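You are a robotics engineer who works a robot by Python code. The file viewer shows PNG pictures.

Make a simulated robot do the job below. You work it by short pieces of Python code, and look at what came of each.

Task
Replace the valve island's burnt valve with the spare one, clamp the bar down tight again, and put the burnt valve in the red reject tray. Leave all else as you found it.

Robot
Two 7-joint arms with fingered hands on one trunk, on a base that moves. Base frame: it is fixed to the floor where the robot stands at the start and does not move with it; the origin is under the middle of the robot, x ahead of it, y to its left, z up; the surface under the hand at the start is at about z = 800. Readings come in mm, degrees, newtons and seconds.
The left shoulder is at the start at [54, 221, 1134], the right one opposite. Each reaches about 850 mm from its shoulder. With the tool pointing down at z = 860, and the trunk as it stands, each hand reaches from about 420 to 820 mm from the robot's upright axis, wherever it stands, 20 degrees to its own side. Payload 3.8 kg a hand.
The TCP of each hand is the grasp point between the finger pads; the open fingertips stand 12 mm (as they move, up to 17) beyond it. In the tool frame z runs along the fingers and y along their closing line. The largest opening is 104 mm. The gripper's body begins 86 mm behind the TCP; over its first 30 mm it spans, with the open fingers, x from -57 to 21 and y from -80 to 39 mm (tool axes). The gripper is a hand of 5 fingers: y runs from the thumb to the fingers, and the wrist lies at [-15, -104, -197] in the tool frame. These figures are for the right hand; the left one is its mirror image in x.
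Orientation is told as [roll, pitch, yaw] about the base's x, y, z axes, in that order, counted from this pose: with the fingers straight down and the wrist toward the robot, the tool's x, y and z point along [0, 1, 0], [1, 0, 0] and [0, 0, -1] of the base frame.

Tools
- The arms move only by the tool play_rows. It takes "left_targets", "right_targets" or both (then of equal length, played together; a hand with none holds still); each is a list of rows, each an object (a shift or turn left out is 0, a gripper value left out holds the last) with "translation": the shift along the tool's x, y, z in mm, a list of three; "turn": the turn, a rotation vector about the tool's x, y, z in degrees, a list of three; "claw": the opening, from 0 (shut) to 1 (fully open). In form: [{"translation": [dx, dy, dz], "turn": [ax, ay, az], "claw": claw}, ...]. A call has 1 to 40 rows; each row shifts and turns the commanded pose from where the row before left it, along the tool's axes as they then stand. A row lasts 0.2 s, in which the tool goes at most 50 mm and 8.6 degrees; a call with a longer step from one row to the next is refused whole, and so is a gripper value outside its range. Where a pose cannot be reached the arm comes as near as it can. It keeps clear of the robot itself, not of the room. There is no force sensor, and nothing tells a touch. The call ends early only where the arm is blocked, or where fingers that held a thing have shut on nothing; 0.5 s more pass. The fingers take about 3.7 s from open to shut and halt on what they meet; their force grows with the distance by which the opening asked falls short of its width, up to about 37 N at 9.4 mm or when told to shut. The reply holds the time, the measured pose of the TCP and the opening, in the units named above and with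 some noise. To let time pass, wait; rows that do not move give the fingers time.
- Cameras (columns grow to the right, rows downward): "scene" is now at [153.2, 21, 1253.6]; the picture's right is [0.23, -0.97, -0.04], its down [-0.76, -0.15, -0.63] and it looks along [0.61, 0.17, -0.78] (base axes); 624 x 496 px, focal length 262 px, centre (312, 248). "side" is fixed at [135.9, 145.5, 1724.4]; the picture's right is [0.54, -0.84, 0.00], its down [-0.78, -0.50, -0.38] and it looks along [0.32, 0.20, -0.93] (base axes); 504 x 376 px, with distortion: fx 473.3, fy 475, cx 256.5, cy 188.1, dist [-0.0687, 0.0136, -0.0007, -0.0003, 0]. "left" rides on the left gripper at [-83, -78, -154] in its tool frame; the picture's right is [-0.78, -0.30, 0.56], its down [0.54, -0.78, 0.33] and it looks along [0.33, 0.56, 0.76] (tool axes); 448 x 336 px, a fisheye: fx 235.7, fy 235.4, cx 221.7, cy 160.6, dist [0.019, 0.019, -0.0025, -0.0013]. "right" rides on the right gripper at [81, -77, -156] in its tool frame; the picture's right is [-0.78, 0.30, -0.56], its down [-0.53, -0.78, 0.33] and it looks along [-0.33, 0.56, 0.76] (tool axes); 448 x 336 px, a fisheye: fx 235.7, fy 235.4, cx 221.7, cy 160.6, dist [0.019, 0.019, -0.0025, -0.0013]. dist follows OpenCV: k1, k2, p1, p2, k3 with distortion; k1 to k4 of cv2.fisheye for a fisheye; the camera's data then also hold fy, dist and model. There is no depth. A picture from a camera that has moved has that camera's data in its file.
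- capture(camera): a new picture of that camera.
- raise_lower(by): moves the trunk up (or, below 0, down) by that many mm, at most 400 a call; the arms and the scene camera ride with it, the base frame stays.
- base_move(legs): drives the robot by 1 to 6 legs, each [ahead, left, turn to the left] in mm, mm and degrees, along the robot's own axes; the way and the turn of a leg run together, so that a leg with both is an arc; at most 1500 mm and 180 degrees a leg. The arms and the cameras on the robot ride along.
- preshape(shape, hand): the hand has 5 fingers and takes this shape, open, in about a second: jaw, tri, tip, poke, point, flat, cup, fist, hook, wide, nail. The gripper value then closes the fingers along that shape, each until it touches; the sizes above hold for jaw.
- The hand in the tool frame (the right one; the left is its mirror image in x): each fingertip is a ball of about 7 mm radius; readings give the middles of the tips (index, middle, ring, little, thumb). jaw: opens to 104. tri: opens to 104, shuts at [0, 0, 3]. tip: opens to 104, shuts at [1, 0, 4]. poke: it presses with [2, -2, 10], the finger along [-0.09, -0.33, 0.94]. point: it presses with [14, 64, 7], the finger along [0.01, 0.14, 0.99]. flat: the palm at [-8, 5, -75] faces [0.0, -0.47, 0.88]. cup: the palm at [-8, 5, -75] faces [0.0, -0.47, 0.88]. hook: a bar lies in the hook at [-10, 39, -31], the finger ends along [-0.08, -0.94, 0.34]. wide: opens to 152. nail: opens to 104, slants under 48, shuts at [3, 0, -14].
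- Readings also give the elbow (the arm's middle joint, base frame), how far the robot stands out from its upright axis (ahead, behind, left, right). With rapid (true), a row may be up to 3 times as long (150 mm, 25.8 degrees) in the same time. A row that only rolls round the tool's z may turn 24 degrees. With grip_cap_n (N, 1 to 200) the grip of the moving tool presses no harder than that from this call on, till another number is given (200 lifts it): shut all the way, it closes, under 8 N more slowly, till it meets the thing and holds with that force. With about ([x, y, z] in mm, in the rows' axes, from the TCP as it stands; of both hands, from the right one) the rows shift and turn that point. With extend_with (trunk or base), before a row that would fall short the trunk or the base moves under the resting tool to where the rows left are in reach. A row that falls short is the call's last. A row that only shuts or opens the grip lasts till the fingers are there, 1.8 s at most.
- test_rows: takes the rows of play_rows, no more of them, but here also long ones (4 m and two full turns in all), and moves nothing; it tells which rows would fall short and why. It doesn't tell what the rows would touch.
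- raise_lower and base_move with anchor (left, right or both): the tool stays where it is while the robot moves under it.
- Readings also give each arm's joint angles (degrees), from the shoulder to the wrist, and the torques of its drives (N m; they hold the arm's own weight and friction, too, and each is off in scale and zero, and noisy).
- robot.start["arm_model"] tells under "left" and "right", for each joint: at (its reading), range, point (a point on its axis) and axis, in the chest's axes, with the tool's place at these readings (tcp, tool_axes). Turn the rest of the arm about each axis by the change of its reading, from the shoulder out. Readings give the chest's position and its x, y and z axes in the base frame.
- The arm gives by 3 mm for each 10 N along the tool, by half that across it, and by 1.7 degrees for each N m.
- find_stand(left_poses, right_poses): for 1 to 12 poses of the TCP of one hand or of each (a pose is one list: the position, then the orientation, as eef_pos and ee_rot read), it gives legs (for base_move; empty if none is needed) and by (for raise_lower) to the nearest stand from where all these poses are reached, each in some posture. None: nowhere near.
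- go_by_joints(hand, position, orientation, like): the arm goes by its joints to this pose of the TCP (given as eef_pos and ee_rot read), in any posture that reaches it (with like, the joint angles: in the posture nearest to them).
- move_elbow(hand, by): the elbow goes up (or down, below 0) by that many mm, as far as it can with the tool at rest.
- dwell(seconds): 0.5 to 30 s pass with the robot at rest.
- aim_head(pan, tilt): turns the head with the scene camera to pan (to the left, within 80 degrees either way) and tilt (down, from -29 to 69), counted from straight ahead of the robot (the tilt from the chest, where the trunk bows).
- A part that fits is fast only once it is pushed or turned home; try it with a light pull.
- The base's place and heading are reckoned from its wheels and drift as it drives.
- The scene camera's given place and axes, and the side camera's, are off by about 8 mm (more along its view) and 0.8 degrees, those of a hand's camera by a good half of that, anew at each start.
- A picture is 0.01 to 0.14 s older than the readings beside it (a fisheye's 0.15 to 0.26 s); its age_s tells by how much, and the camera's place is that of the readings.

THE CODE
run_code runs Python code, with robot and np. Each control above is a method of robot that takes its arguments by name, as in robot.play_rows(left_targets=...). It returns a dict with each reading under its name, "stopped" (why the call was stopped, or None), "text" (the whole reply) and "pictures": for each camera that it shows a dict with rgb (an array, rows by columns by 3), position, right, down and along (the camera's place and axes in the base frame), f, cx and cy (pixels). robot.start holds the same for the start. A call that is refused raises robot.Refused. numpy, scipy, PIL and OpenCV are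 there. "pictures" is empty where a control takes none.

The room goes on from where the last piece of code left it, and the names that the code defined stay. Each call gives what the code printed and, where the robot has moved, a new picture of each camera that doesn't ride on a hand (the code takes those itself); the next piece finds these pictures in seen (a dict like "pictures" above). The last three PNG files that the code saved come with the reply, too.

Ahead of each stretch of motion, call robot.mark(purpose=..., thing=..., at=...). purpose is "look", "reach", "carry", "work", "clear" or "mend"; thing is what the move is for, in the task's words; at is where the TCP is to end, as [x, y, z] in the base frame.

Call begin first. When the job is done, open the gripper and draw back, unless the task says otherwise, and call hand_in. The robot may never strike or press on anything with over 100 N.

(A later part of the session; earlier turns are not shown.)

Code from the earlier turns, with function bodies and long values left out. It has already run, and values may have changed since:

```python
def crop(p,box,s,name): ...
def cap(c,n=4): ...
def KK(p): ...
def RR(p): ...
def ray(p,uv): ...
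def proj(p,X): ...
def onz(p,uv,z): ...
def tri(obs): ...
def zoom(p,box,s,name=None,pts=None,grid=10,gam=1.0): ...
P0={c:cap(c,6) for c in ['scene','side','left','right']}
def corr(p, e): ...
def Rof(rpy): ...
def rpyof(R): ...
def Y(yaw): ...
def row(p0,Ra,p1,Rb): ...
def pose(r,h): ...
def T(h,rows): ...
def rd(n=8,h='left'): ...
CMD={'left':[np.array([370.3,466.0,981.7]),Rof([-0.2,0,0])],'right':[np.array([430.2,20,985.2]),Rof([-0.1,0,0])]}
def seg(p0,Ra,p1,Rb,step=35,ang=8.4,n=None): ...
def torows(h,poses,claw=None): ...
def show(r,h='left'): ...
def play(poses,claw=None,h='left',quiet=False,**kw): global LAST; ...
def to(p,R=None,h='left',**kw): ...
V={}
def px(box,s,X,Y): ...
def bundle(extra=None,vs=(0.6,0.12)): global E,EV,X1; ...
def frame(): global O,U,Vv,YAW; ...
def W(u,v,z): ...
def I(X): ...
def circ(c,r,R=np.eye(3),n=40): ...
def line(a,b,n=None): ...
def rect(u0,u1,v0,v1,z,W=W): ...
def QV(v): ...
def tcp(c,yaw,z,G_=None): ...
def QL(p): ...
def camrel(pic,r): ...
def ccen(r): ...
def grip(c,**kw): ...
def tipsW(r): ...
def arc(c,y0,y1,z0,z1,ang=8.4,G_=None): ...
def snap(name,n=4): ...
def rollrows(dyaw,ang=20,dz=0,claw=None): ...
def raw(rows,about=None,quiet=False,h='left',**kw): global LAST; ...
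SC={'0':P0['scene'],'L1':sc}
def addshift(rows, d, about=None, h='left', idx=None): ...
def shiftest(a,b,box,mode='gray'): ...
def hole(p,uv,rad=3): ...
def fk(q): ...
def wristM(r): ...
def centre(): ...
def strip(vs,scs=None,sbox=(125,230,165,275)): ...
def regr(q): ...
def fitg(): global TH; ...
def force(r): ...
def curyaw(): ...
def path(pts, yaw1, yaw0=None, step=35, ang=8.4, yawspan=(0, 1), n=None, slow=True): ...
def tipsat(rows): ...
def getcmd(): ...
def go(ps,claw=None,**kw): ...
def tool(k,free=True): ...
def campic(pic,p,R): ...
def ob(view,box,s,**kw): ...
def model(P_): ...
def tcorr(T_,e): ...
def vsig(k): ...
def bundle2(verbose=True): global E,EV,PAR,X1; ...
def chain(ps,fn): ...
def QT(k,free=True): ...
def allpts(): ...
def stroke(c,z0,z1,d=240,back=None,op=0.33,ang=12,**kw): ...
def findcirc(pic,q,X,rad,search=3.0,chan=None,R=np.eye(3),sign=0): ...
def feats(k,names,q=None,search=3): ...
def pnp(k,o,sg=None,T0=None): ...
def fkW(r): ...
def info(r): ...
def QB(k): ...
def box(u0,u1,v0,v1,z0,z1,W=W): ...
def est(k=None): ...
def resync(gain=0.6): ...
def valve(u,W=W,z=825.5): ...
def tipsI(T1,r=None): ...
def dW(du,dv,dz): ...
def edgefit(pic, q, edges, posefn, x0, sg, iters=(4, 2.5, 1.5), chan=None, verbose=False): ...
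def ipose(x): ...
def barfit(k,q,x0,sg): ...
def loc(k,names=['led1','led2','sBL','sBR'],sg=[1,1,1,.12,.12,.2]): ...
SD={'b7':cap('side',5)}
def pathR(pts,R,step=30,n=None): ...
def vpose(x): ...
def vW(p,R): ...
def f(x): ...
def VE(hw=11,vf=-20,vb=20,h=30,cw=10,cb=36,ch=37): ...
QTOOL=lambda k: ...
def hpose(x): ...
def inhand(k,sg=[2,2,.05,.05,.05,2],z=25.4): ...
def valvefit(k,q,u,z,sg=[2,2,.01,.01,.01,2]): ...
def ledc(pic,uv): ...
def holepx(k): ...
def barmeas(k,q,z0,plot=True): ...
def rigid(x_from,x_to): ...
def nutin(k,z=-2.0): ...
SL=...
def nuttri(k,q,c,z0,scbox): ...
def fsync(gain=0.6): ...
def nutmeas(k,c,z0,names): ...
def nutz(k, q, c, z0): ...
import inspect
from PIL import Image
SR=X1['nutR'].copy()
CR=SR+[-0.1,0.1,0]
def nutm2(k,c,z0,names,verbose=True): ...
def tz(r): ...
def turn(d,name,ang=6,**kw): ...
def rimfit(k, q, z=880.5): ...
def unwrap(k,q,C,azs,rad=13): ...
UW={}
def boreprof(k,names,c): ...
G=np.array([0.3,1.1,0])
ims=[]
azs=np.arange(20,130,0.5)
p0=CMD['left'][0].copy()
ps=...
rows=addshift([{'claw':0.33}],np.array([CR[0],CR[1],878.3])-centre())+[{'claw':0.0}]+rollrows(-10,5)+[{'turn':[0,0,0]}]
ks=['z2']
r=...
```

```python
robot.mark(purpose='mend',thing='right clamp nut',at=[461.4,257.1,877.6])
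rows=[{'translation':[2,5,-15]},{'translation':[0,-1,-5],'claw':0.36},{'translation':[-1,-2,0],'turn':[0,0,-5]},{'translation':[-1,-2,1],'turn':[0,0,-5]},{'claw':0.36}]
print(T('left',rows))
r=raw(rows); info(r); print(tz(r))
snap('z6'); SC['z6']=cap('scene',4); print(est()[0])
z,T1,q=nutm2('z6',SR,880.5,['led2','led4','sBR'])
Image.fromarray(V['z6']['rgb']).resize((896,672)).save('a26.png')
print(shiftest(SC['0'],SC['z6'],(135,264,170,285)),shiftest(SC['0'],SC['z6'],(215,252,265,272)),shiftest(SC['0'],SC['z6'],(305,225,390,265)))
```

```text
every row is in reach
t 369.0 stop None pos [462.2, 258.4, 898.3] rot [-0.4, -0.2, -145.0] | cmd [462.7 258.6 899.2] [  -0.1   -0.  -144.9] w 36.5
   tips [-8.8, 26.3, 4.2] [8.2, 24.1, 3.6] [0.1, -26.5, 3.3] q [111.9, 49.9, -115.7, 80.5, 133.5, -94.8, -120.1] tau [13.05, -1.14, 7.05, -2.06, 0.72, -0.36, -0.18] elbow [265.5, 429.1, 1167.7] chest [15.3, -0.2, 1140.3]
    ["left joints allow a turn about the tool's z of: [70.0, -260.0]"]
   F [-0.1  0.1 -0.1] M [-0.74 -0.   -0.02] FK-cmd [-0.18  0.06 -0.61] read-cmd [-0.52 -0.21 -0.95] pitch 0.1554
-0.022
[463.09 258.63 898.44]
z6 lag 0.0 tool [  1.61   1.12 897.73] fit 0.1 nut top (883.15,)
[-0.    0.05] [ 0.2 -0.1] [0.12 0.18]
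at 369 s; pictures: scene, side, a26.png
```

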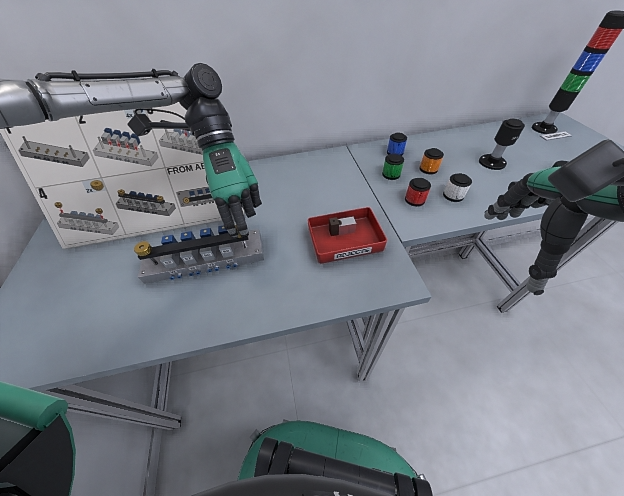

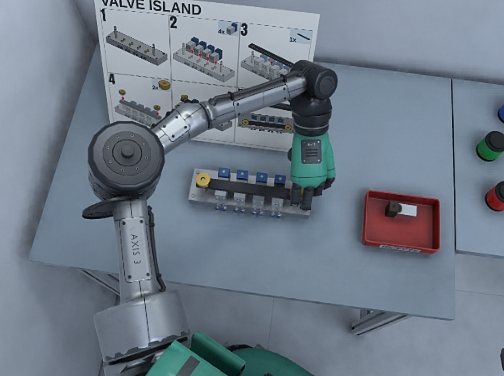

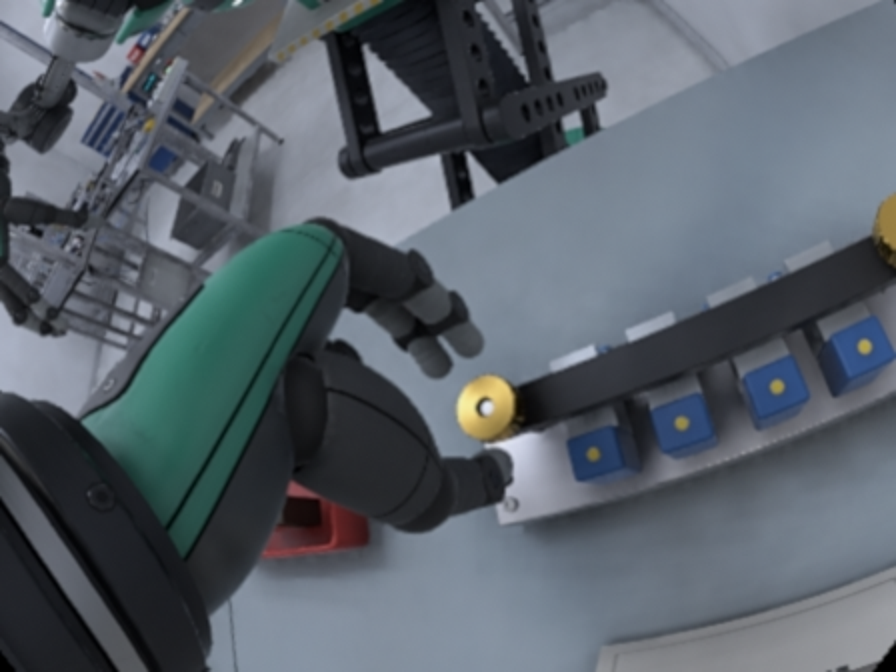

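```python
CMD['left'][0]=np.array([462.9,258.3,898.2])
ps=seg(CMD['left'][0],CMD['left'][1],tcp(CR,-145,877.6),Y(-145),n=3)
r=go(ps+[ps[-1]],[0.34,0.34,0.34,0.0],grip_cap_n=28); print('   Tz',tz(r)); snap('z7',6); SC['z7']=cap('scene',4); print(est()[0])
assert est()[0][2]<879.2 and np.linalg.norm(force(r))<12
robot.mark(purpose='work',thing='right clamp nut',at=[461.4,257.1,877.6])
ks=['z7']; last=0
for k in ['z8','z9','z10','z11']:
    r=turn(-10,k,ang=5,feed=0); ks.append(k)
    if tz(r)>0.5 or np.linalg.norm(force(r))>14 or tz(r)<last-0.1: break
    last=tz(r)
Image.fromarray(np.hstack([np.array(zoom(V[k],(204,170,260,226),6,gam=0.7)) for k in ks])).save('b27.png')
```

```text
t 371.5 stop None pos [461.7, 257.7, 876.1] rot [-0.2, 0.2, -145.1] | cmd [462.  258.  877.6] [   0.    0. -145.] w 18.1
   tips [-10.4, 16.0, 4.0] [8.8, 18.4, 2.6] [-0.3, -16.7, 2.8] q [109.5, 49.8, -115.7, 80.5, 132.1, -92.7, -121.1] tau [14.09, -1.23, 7.27, -1.79, 0.88, -0.39, -0.18] elbow [263.3, 430.9, 1158.9] chest [15.3, -0.1, 1140.3]
    ["left joints allow a turn about the tool's z of: [70.0, -260.0]"]
   F [ 0.1 -0.2  1.3] M [-0.89  0.05 -0.06] FK-cmd [-0.6   0.78 -0.58] read-cmd [-0.32 -0.27 -1.5 ] pitch 0.1554
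   Tz -0.022
[462.12 258.02 876.49]
t 372.3 stop None pos [463.2, 256.5, 876.0] rot [-0.1, 0.0, -155.0] | cmd [462.2 257.8 877.6] [   0.    0. -155.] w 18.4
   tips [-7.6, 18.0, 3.6] [8.9, 17.4, 2.7] [-2.6, -17.4, 3.1] q [109.9, 46.7, -116.8, 79.1, 130.6, -96.3, -128.8] tau [13.83, -1.19, 6.95, -2.49, 0.44, -0.91, -0.2] elbow [271.6, 415.1, 1162.7] chest [15.4, -0.4, 1140.4]
    ["left joints allow a turn about the tool's z of: [60.0, -270.0]"]
   F [-0.5  1.7  1.7] M [-0.85 -0.38  0.29] FK-cmd [-0.37 -0.3  -0.64] read-cmd [ 1.04 -1.33 -1.6 ] pitch 0.1554
   Tz 0.099
t 373.3 stop None pos [461.7, 255.5, 877.0] rot [0.2, 0.1, -164.5] | cmd [462.3 257.7 877.6] [   0.    0. -165.] w 17.7
   tips [-10.2, 17.3, 3.9] [10.0, 15.7, 2.5] [-6.4, -16.2, 3.5] q [109.3, 44.5, -115.9, 78.6, 127.5, -99.8, -135.5] tau [13.5, -0.47, 6.14, -2.45, 0.13, -1.38, -0.33] elbow [281.7, 406.4, 1161.9] chest [15.4, -0.4, 1140.5]
    ["left joints allow a turn about the tool's z of: [50.0, -280.0]"]
   F [-1.8  3.3  1.2] M [-1.   -0.68  0.67] FK-cmd [ 0.   -1.59  0.05] read-cmd [-0.57 -2.17 -0.6 ] pitch 0.1554
   Tz 0.339
t 374.3 stop None pos [461.9, 255.1, 877.1] rot [0.0, 0.0, -174.6] | cmd [462.4 257.5 877.6] [   0.    0. -175.] w 17.5
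   tips [-8.5, 18.2, 4.5] [9.4, 16.2, 3.6] [-3.4, -15.6, 3.6] q [108.9, 42.5, -115.3, 78.7, 123.7, -103.0, -142.5] tau [12.9, 0.03, 5.93, -1.71, 0.27, -1.41, -0.34] elbow [288.1, 397.7, 1163.2] chest [15.5, -0.3, 1140.5]
    ["left joints allow a turn about the tool's z of: [40.0, -290.0]"]
   F [-2.8  2.4  0.2] M [-1.22 -0.5   0.55] FK-cmd [ 0.37 -1.39 -0.  ] read-cmd [-0.46 -2.39 -0.5 ] pitch 0.1554
   Tz 0.327
t 375.4 stop None pos [459.6, 252.5, 875.6] rot [0.4, -0.6, 175.4] | cmd [462.4 257.3 877.6] [  0.   0. 175.] w 14.9
   tips [-10.4, 16.0, 3.9] [8.8, 11.9, 2.1] [13.2, -1.7, -3.8] q [109.7, 40.5, -116.7, 79.8, 121.2, -104.9, -149.8] tau [18.11, 2.57, 6.84, -6.65, -2.62, -0.33, -0.05] elbow [291.5, 390.3, 1165.4] chest [15.3, -1.6, 1140.4]
    ["left joints allow a turn about the tool's z of: [30.0, -300.0]"]
   F [11.5  9.8  2.9] M [ 1.1  -2.12  1.41] FK-cmd [-2.5  -4.71 -0.54] read-cmd [-2.81 -4.8  -2.  ] pitch 0.1551
   Tz 0.155
at 375 s; pictures: scene, side, b27.png
```

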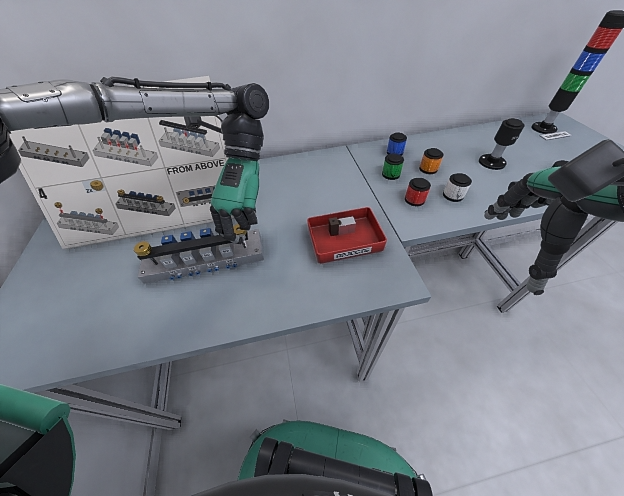

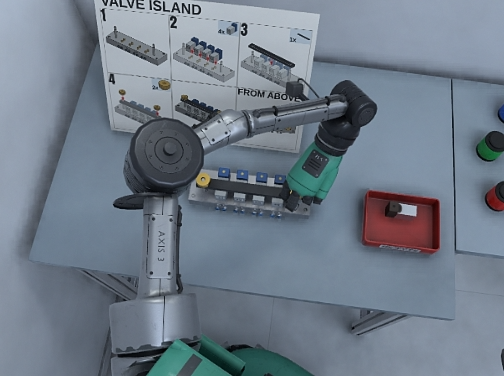

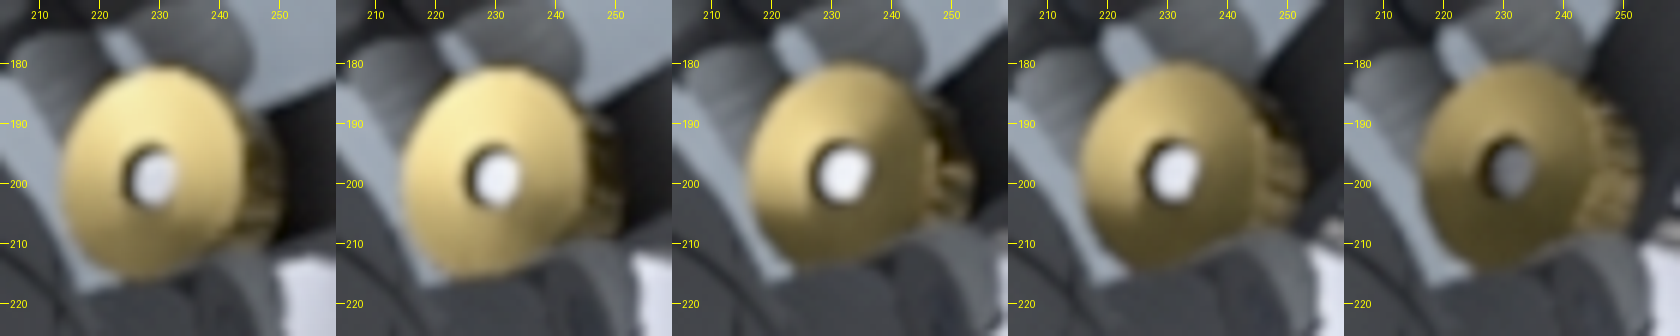

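```python
snap('z12',4)
Image.fromarray(np.hstack([np.array(zoom(V[k],(200,168,265,228),8,gam=0.7)) for k in ['w7','z9','z12']])).save('b28.png')
ims=[];azs=np.arange(-10,110,0.5)
for k in ['w6','z7','z8','w7','z9','z10','z11','w8','w9']:
    q=QT(k,False); x=V[k]['rgb'].astype(float)
    uv=findcirc(V[k],q,tool(k,False)[0]*[1,1,0]+[0,0,880.4],13,7,chan=[1,0,-1],sign=-1)[0]
    C,a=rimfit(k,q); C=C+1.2*np.array([np.cos(np.radians(a)),np.sin(np.radians(a)),0])
    u=unwrap(k,q,C,azs); ims.append(np.clip((u-10)*2.0,0,255))
Image.fromarray(np.vstack(ims).astype(np.uint8)).resize((len(azs)*5,55*9*2),Image.BICUBIC).save('a28.png')
p0,R0=CMD['left']; p1=p0+R0@np.array([2,5,-19.])
ps=[(p1,R0)]
ps=chain(ps,lambda:path([p1+[-2,3,40],[435,295,1010]],-160,yaw0=-185,step=30,slow=False,n=5))
print([ (p.round(0),rpyof(R).round(0)) for p,R in ps]); print(T('left',torows('left',ps)))
```

```text
[(array([457., 256., 897.]), array([0., 0., 0.])), (array([456., 257., 922.]), array([   0.,    0., -180.])), (array([454., 260., 946.]), array([   0.,    0., -175.])), (array([450., 268., 968.]), array([   0.,    0., -170.])), (array([443., 280., 990.]), array([   0.,    0., -165.])), (array([ 435.,  295., 1010.]), array([   0.,    0., -160.]))]
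left hand would fall short: row 2, 3, 4, 5, 6 (row 2: joint 6, 7 at its end (1 is at the shoulder); short by 20.0 mm and 143.0 degrees; another posture of the arm reaches the last pose; with extend_with the robot looks for a place from which the rows are in reach)
at 375 s; pictures: scene, side, b28.png, a28.png
```

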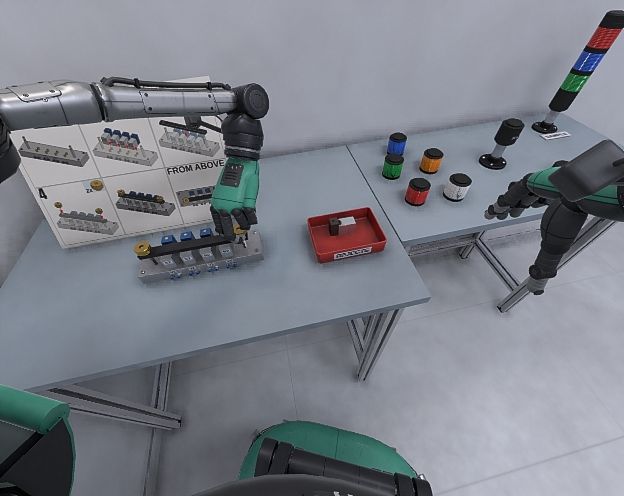

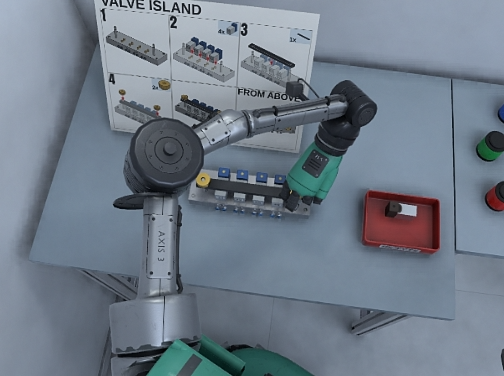

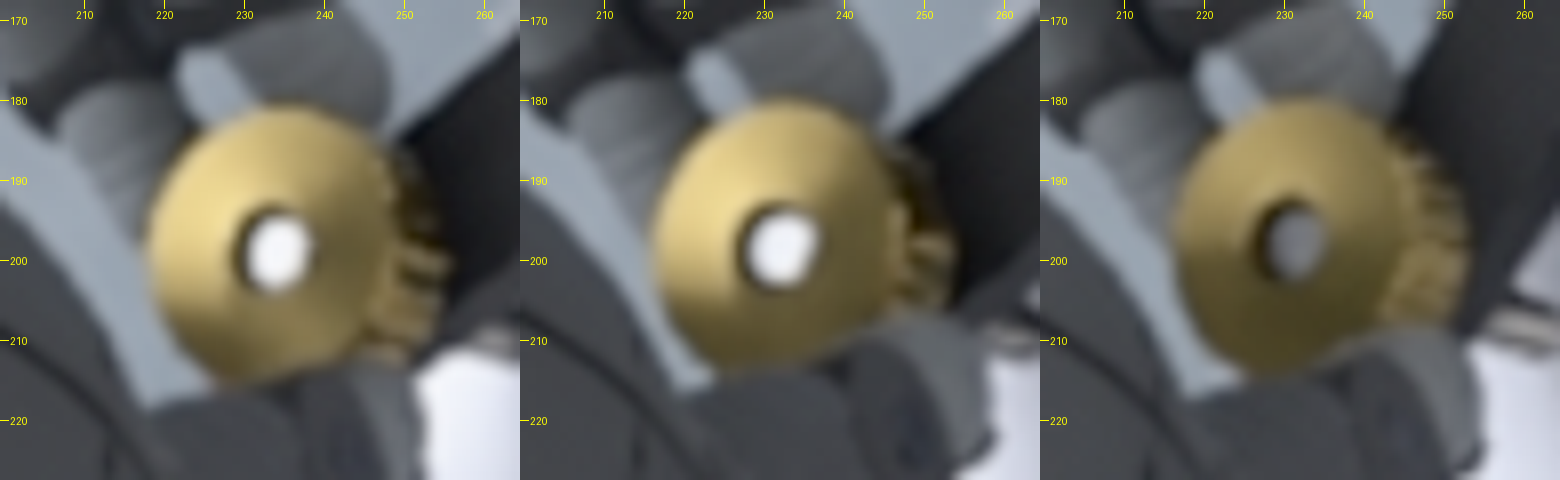

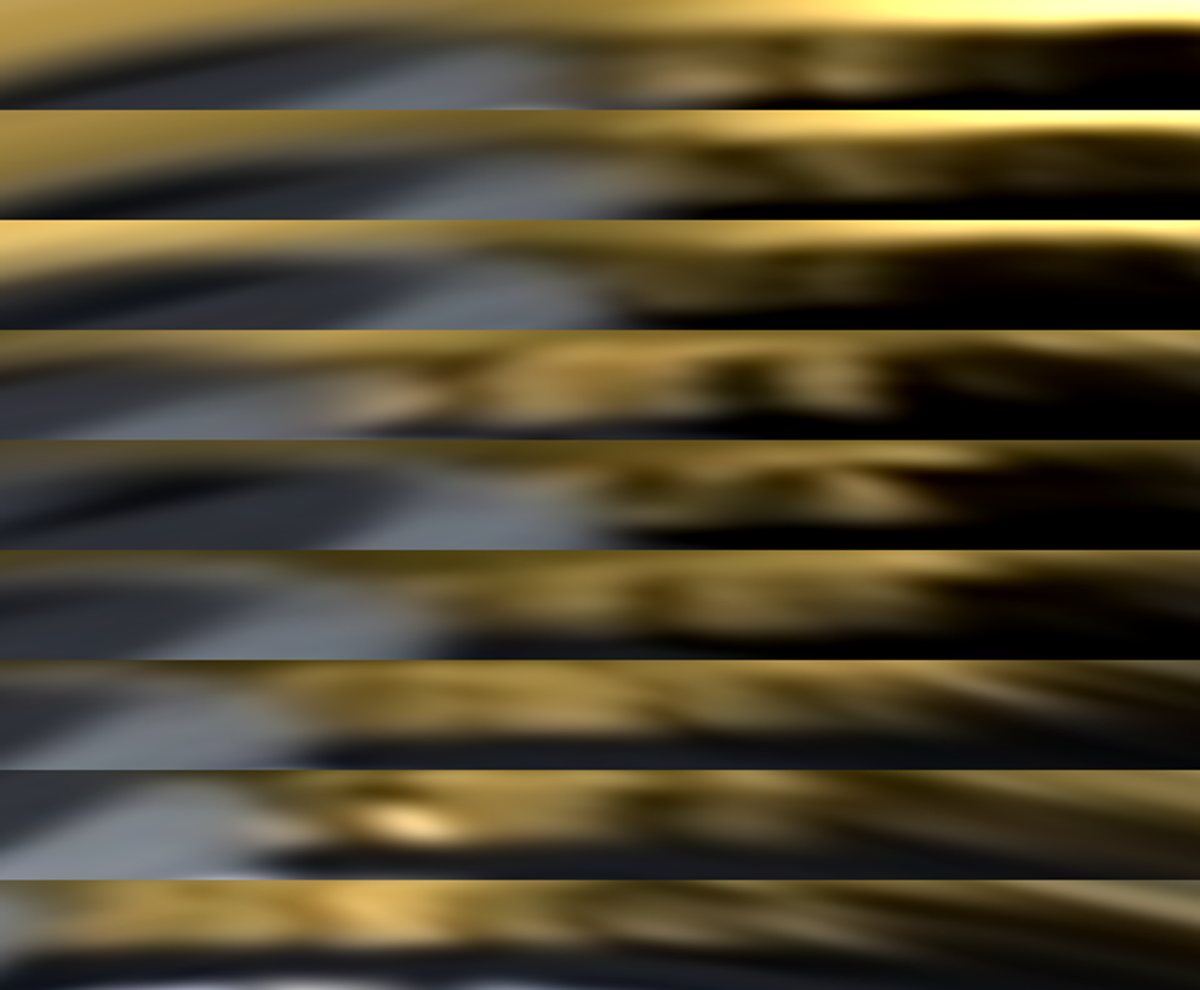

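```python
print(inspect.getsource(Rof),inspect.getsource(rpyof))
R0=np.array([[0,1,0],[1,0,0],[0,0,-1.]])
pa,Ra=CMD['left']; print(rpyof(Ra)); assert np.allclose(Ra,Y(-185),atol=0.02)
p1=pa+Ra@np.array([2,5,-19.])
ps=[(p1,Ra)]
ps=chain(ps,lambda:path([p1+[-2,3,40],[435,295,1010]],-160,yaw0=-185,step=30,slow=False,n=5))
print([ (p.round(0),rpyof(R).round(0)) for p,R in ps]); t=T('left',torows('left',ps)); print(t)
assert t.startswith('every')
robot.mark(purpose='clear',thing='right clamp nut',at=[435,295,1010])
r=go(ps+[ps[-1]],[None]+[0.8]*len(ps))
SC['end']=cap('scene',6); SD['end']=cap('side',6); snap('end',4)
Image.fromarray(np.vstack([np.array(zoom(SC[k],(120,200,400,295),5,gam=0.8,grid=0)) for k in ['0','end']])).save('a29.png')
Image.fromarray(V['end']['rgb']).resize((1120,840),Image.BICUBIC).save('b29.png')
```

```text
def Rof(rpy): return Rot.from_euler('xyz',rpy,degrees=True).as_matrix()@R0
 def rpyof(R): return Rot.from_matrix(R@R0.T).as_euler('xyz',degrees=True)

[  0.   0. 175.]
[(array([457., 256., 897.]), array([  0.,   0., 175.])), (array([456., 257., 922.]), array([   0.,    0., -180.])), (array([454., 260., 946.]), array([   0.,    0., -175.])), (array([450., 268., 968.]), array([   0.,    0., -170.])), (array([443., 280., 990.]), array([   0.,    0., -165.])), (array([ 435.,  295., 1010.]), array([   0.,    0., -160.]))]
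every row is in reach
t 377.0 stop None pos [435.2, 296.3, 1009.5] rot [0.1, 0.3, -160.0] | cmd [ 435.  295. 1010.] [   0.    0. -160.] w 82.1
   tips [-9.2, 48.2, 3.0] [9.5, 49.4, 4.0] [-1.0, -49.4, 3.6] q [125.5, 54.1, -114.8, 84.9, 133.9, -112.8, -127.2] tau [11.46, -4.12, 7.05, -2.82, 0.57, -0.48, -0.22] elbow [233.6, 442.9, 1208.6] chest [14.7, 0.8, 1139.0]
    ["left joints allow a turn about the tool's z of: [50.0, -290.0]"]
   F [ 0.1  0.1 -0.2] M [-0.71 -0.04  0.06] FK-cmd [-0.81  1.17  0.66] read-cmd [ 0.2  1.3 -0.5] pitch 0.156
at 377 s; pictures: scene, side, a29.png, b29.png
```

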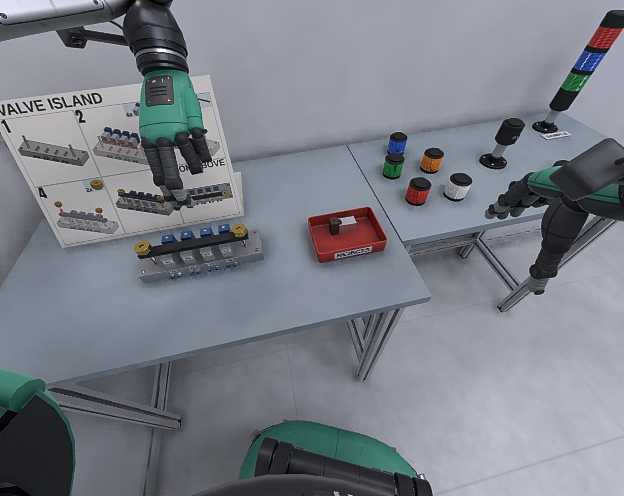

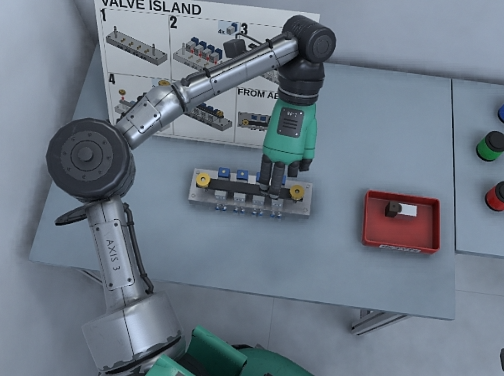

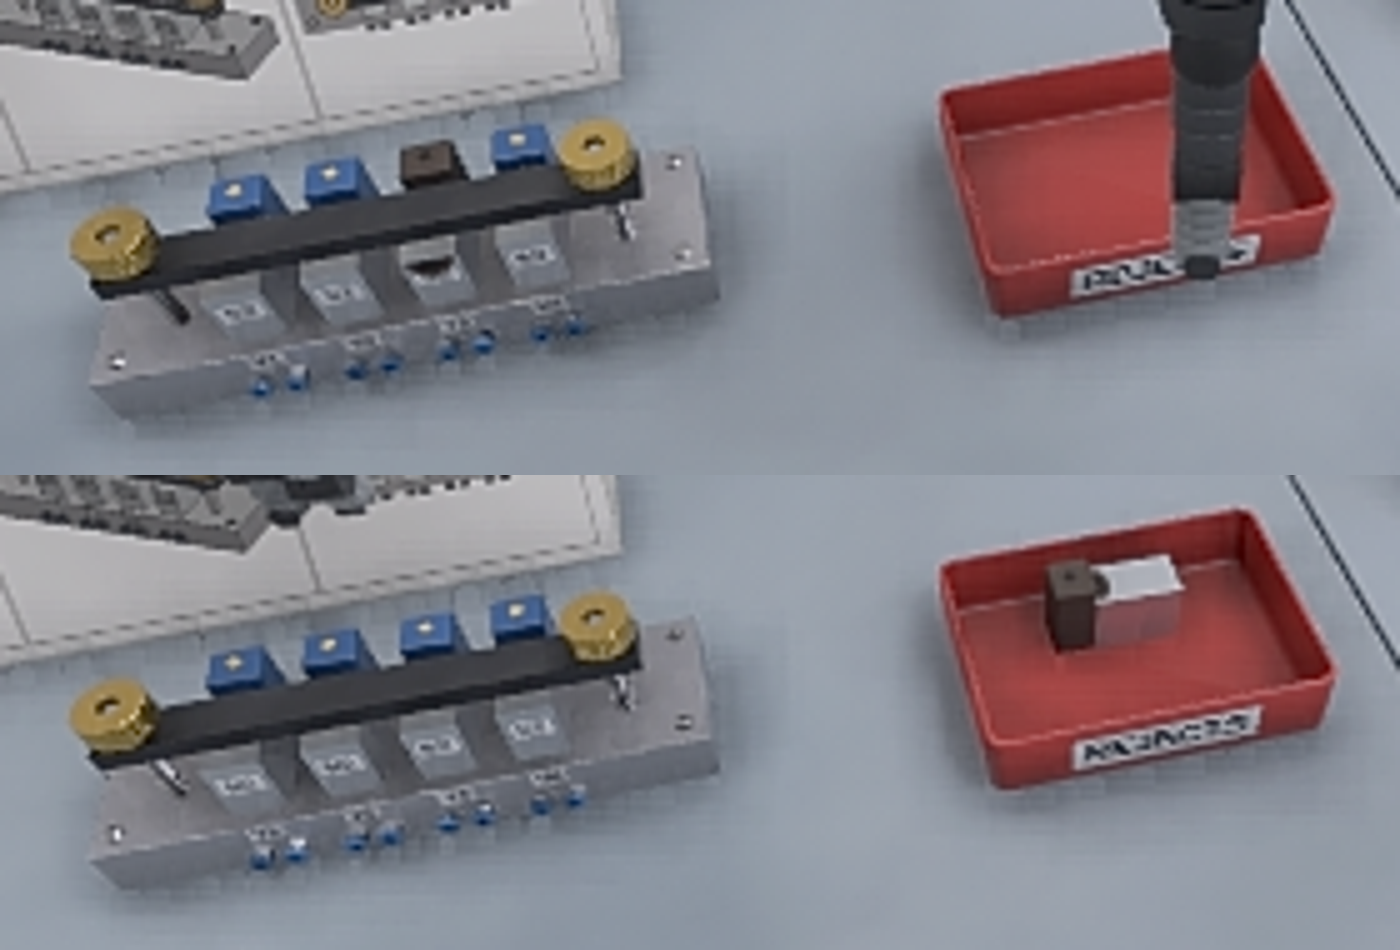

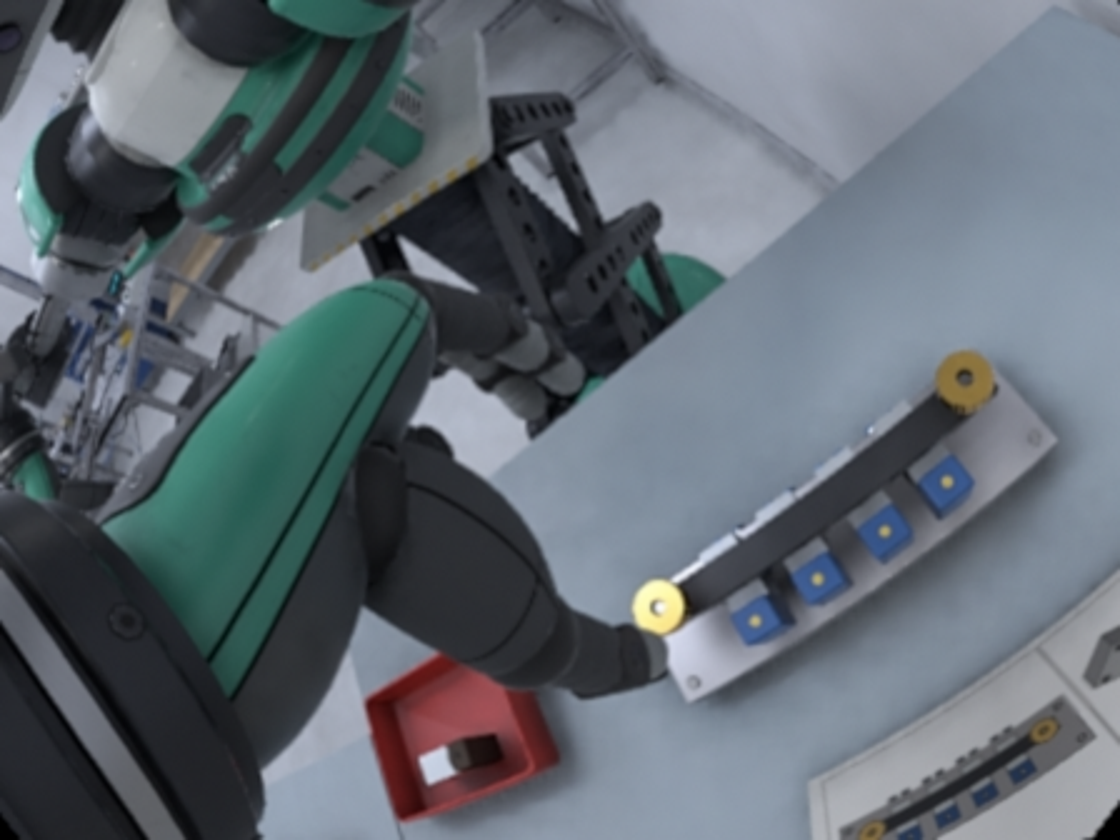

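```python
for nm,nb,bgs,s in [('L',(130,238,154,258),[(135,264,170,285),(159,233,178,245)],np.array([-0.29,-0.33])),('R',(228,220,250,240),[(248,226,266,262),(215,222,230,234)],np.array([-0.115,-0.35]))]:
    for k in (['m1','z1','z6','end'] if nm=='L' else ['x1','x4','y8','end']):
        d=shiftest(SC['0'],SC[k],nb,'y')-np.mean([shiftest(SC['0'],SC[k],b) for b in bgs],0)
        print(nm,k,d,'dz mm',round(float(d@s/(s@s)),2))
```

```text
L m1 [-0.12 -0.25] dz mm 0.6
L z1 [ 0.02 -0.05] dz mm 0.05
L z6 [-0.  -0.1] dz mm 0.17
L end [ 0.08 -0.23] dz mm 0.26
R x1 [0.1  0.02] dz mm -0.15
R x4 [0.13 0.04] dz mm -0.22
R y8 [0.02 0.1 ] dz mm -0.27
R end [0.06 0.19] dz mm -0.53
at 377 s; pictures: none, as the robot has not moved
```

```python
for nm,b,m in [('nutL',(192,170,214,191),'y'),('nutR',(286,181,308,203),'y'),('islandL',(184,192,212,212),'gray'),('islandR',(296,200,316,220),'gray'),('tray',(358,225,400,258),'gray'),('sign',(100,5,200,60),'gray')]:
    print(nm,shiftest(P0['side'],SD['end'],b,m))
Image.fromarray(np.hstack([P0['side']['rgb'],SD['end']['rgb']])).resize((1512,564)).save('a30.png')
Image.fromarray(np.hstack([SC['0']['rgb'],SC['end']['rgb']])).save('b30.png')
```

```text
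nutL [-0.03 -0.02]
nutR [-0.1  0.2]
islandL [-0.05 -0.01]
islandR [0.02 0.15]
tray [ 0.56 -3.53]
sign [-0.   -0.02]
at 377 s; pictures: a30.png, b30.png
```

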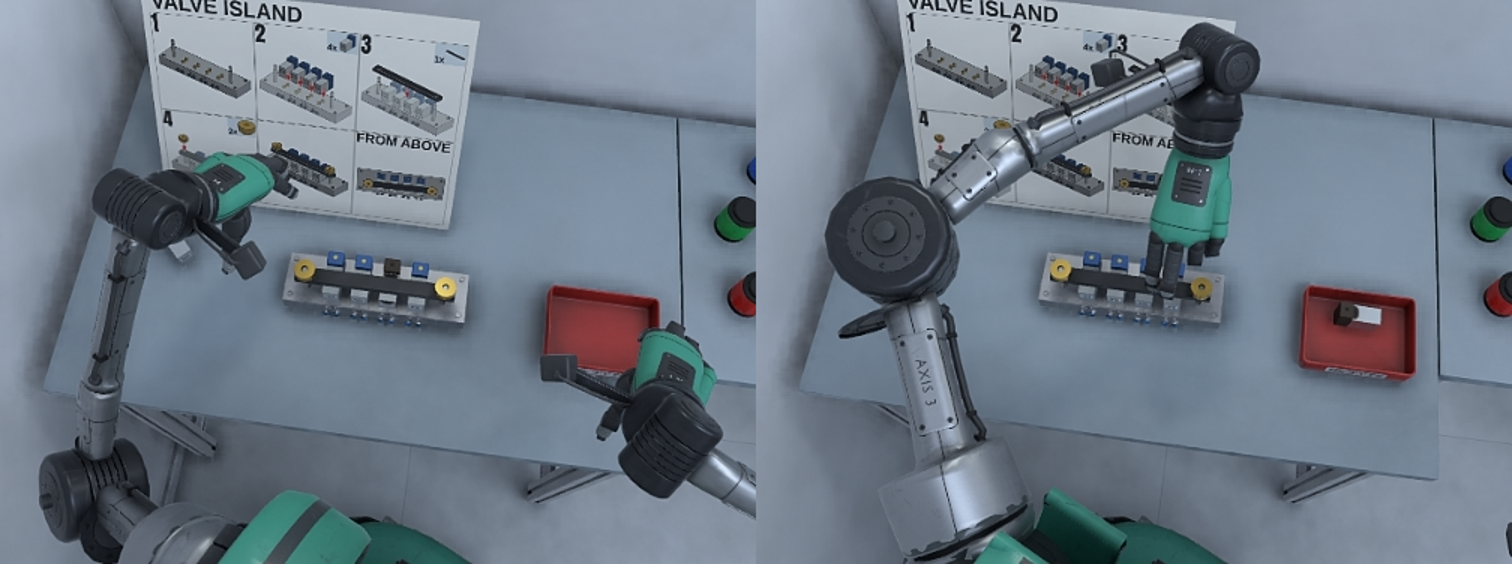

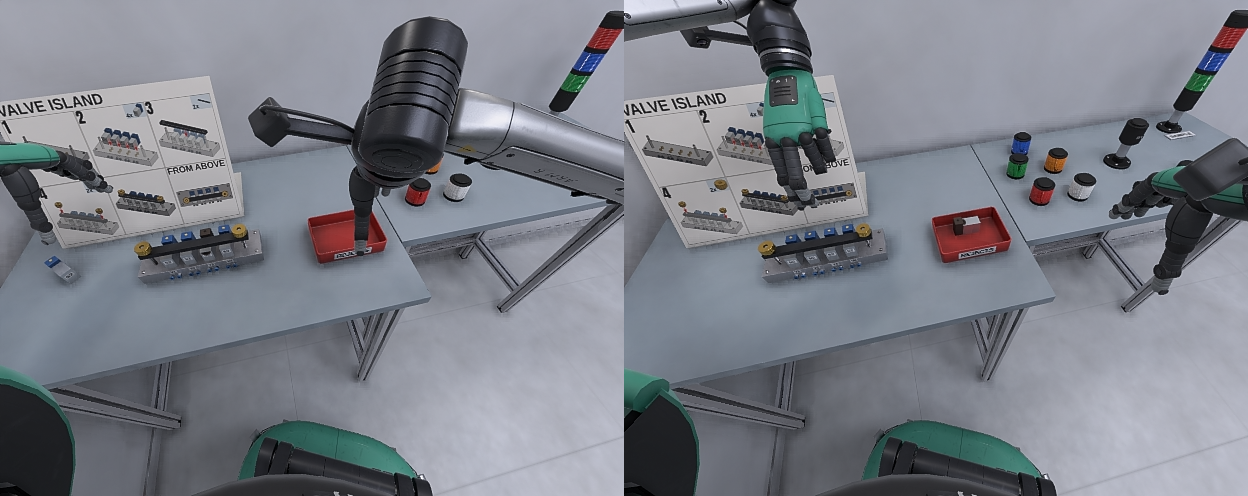

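Request:
hand_in()

```text
Handed in.
```

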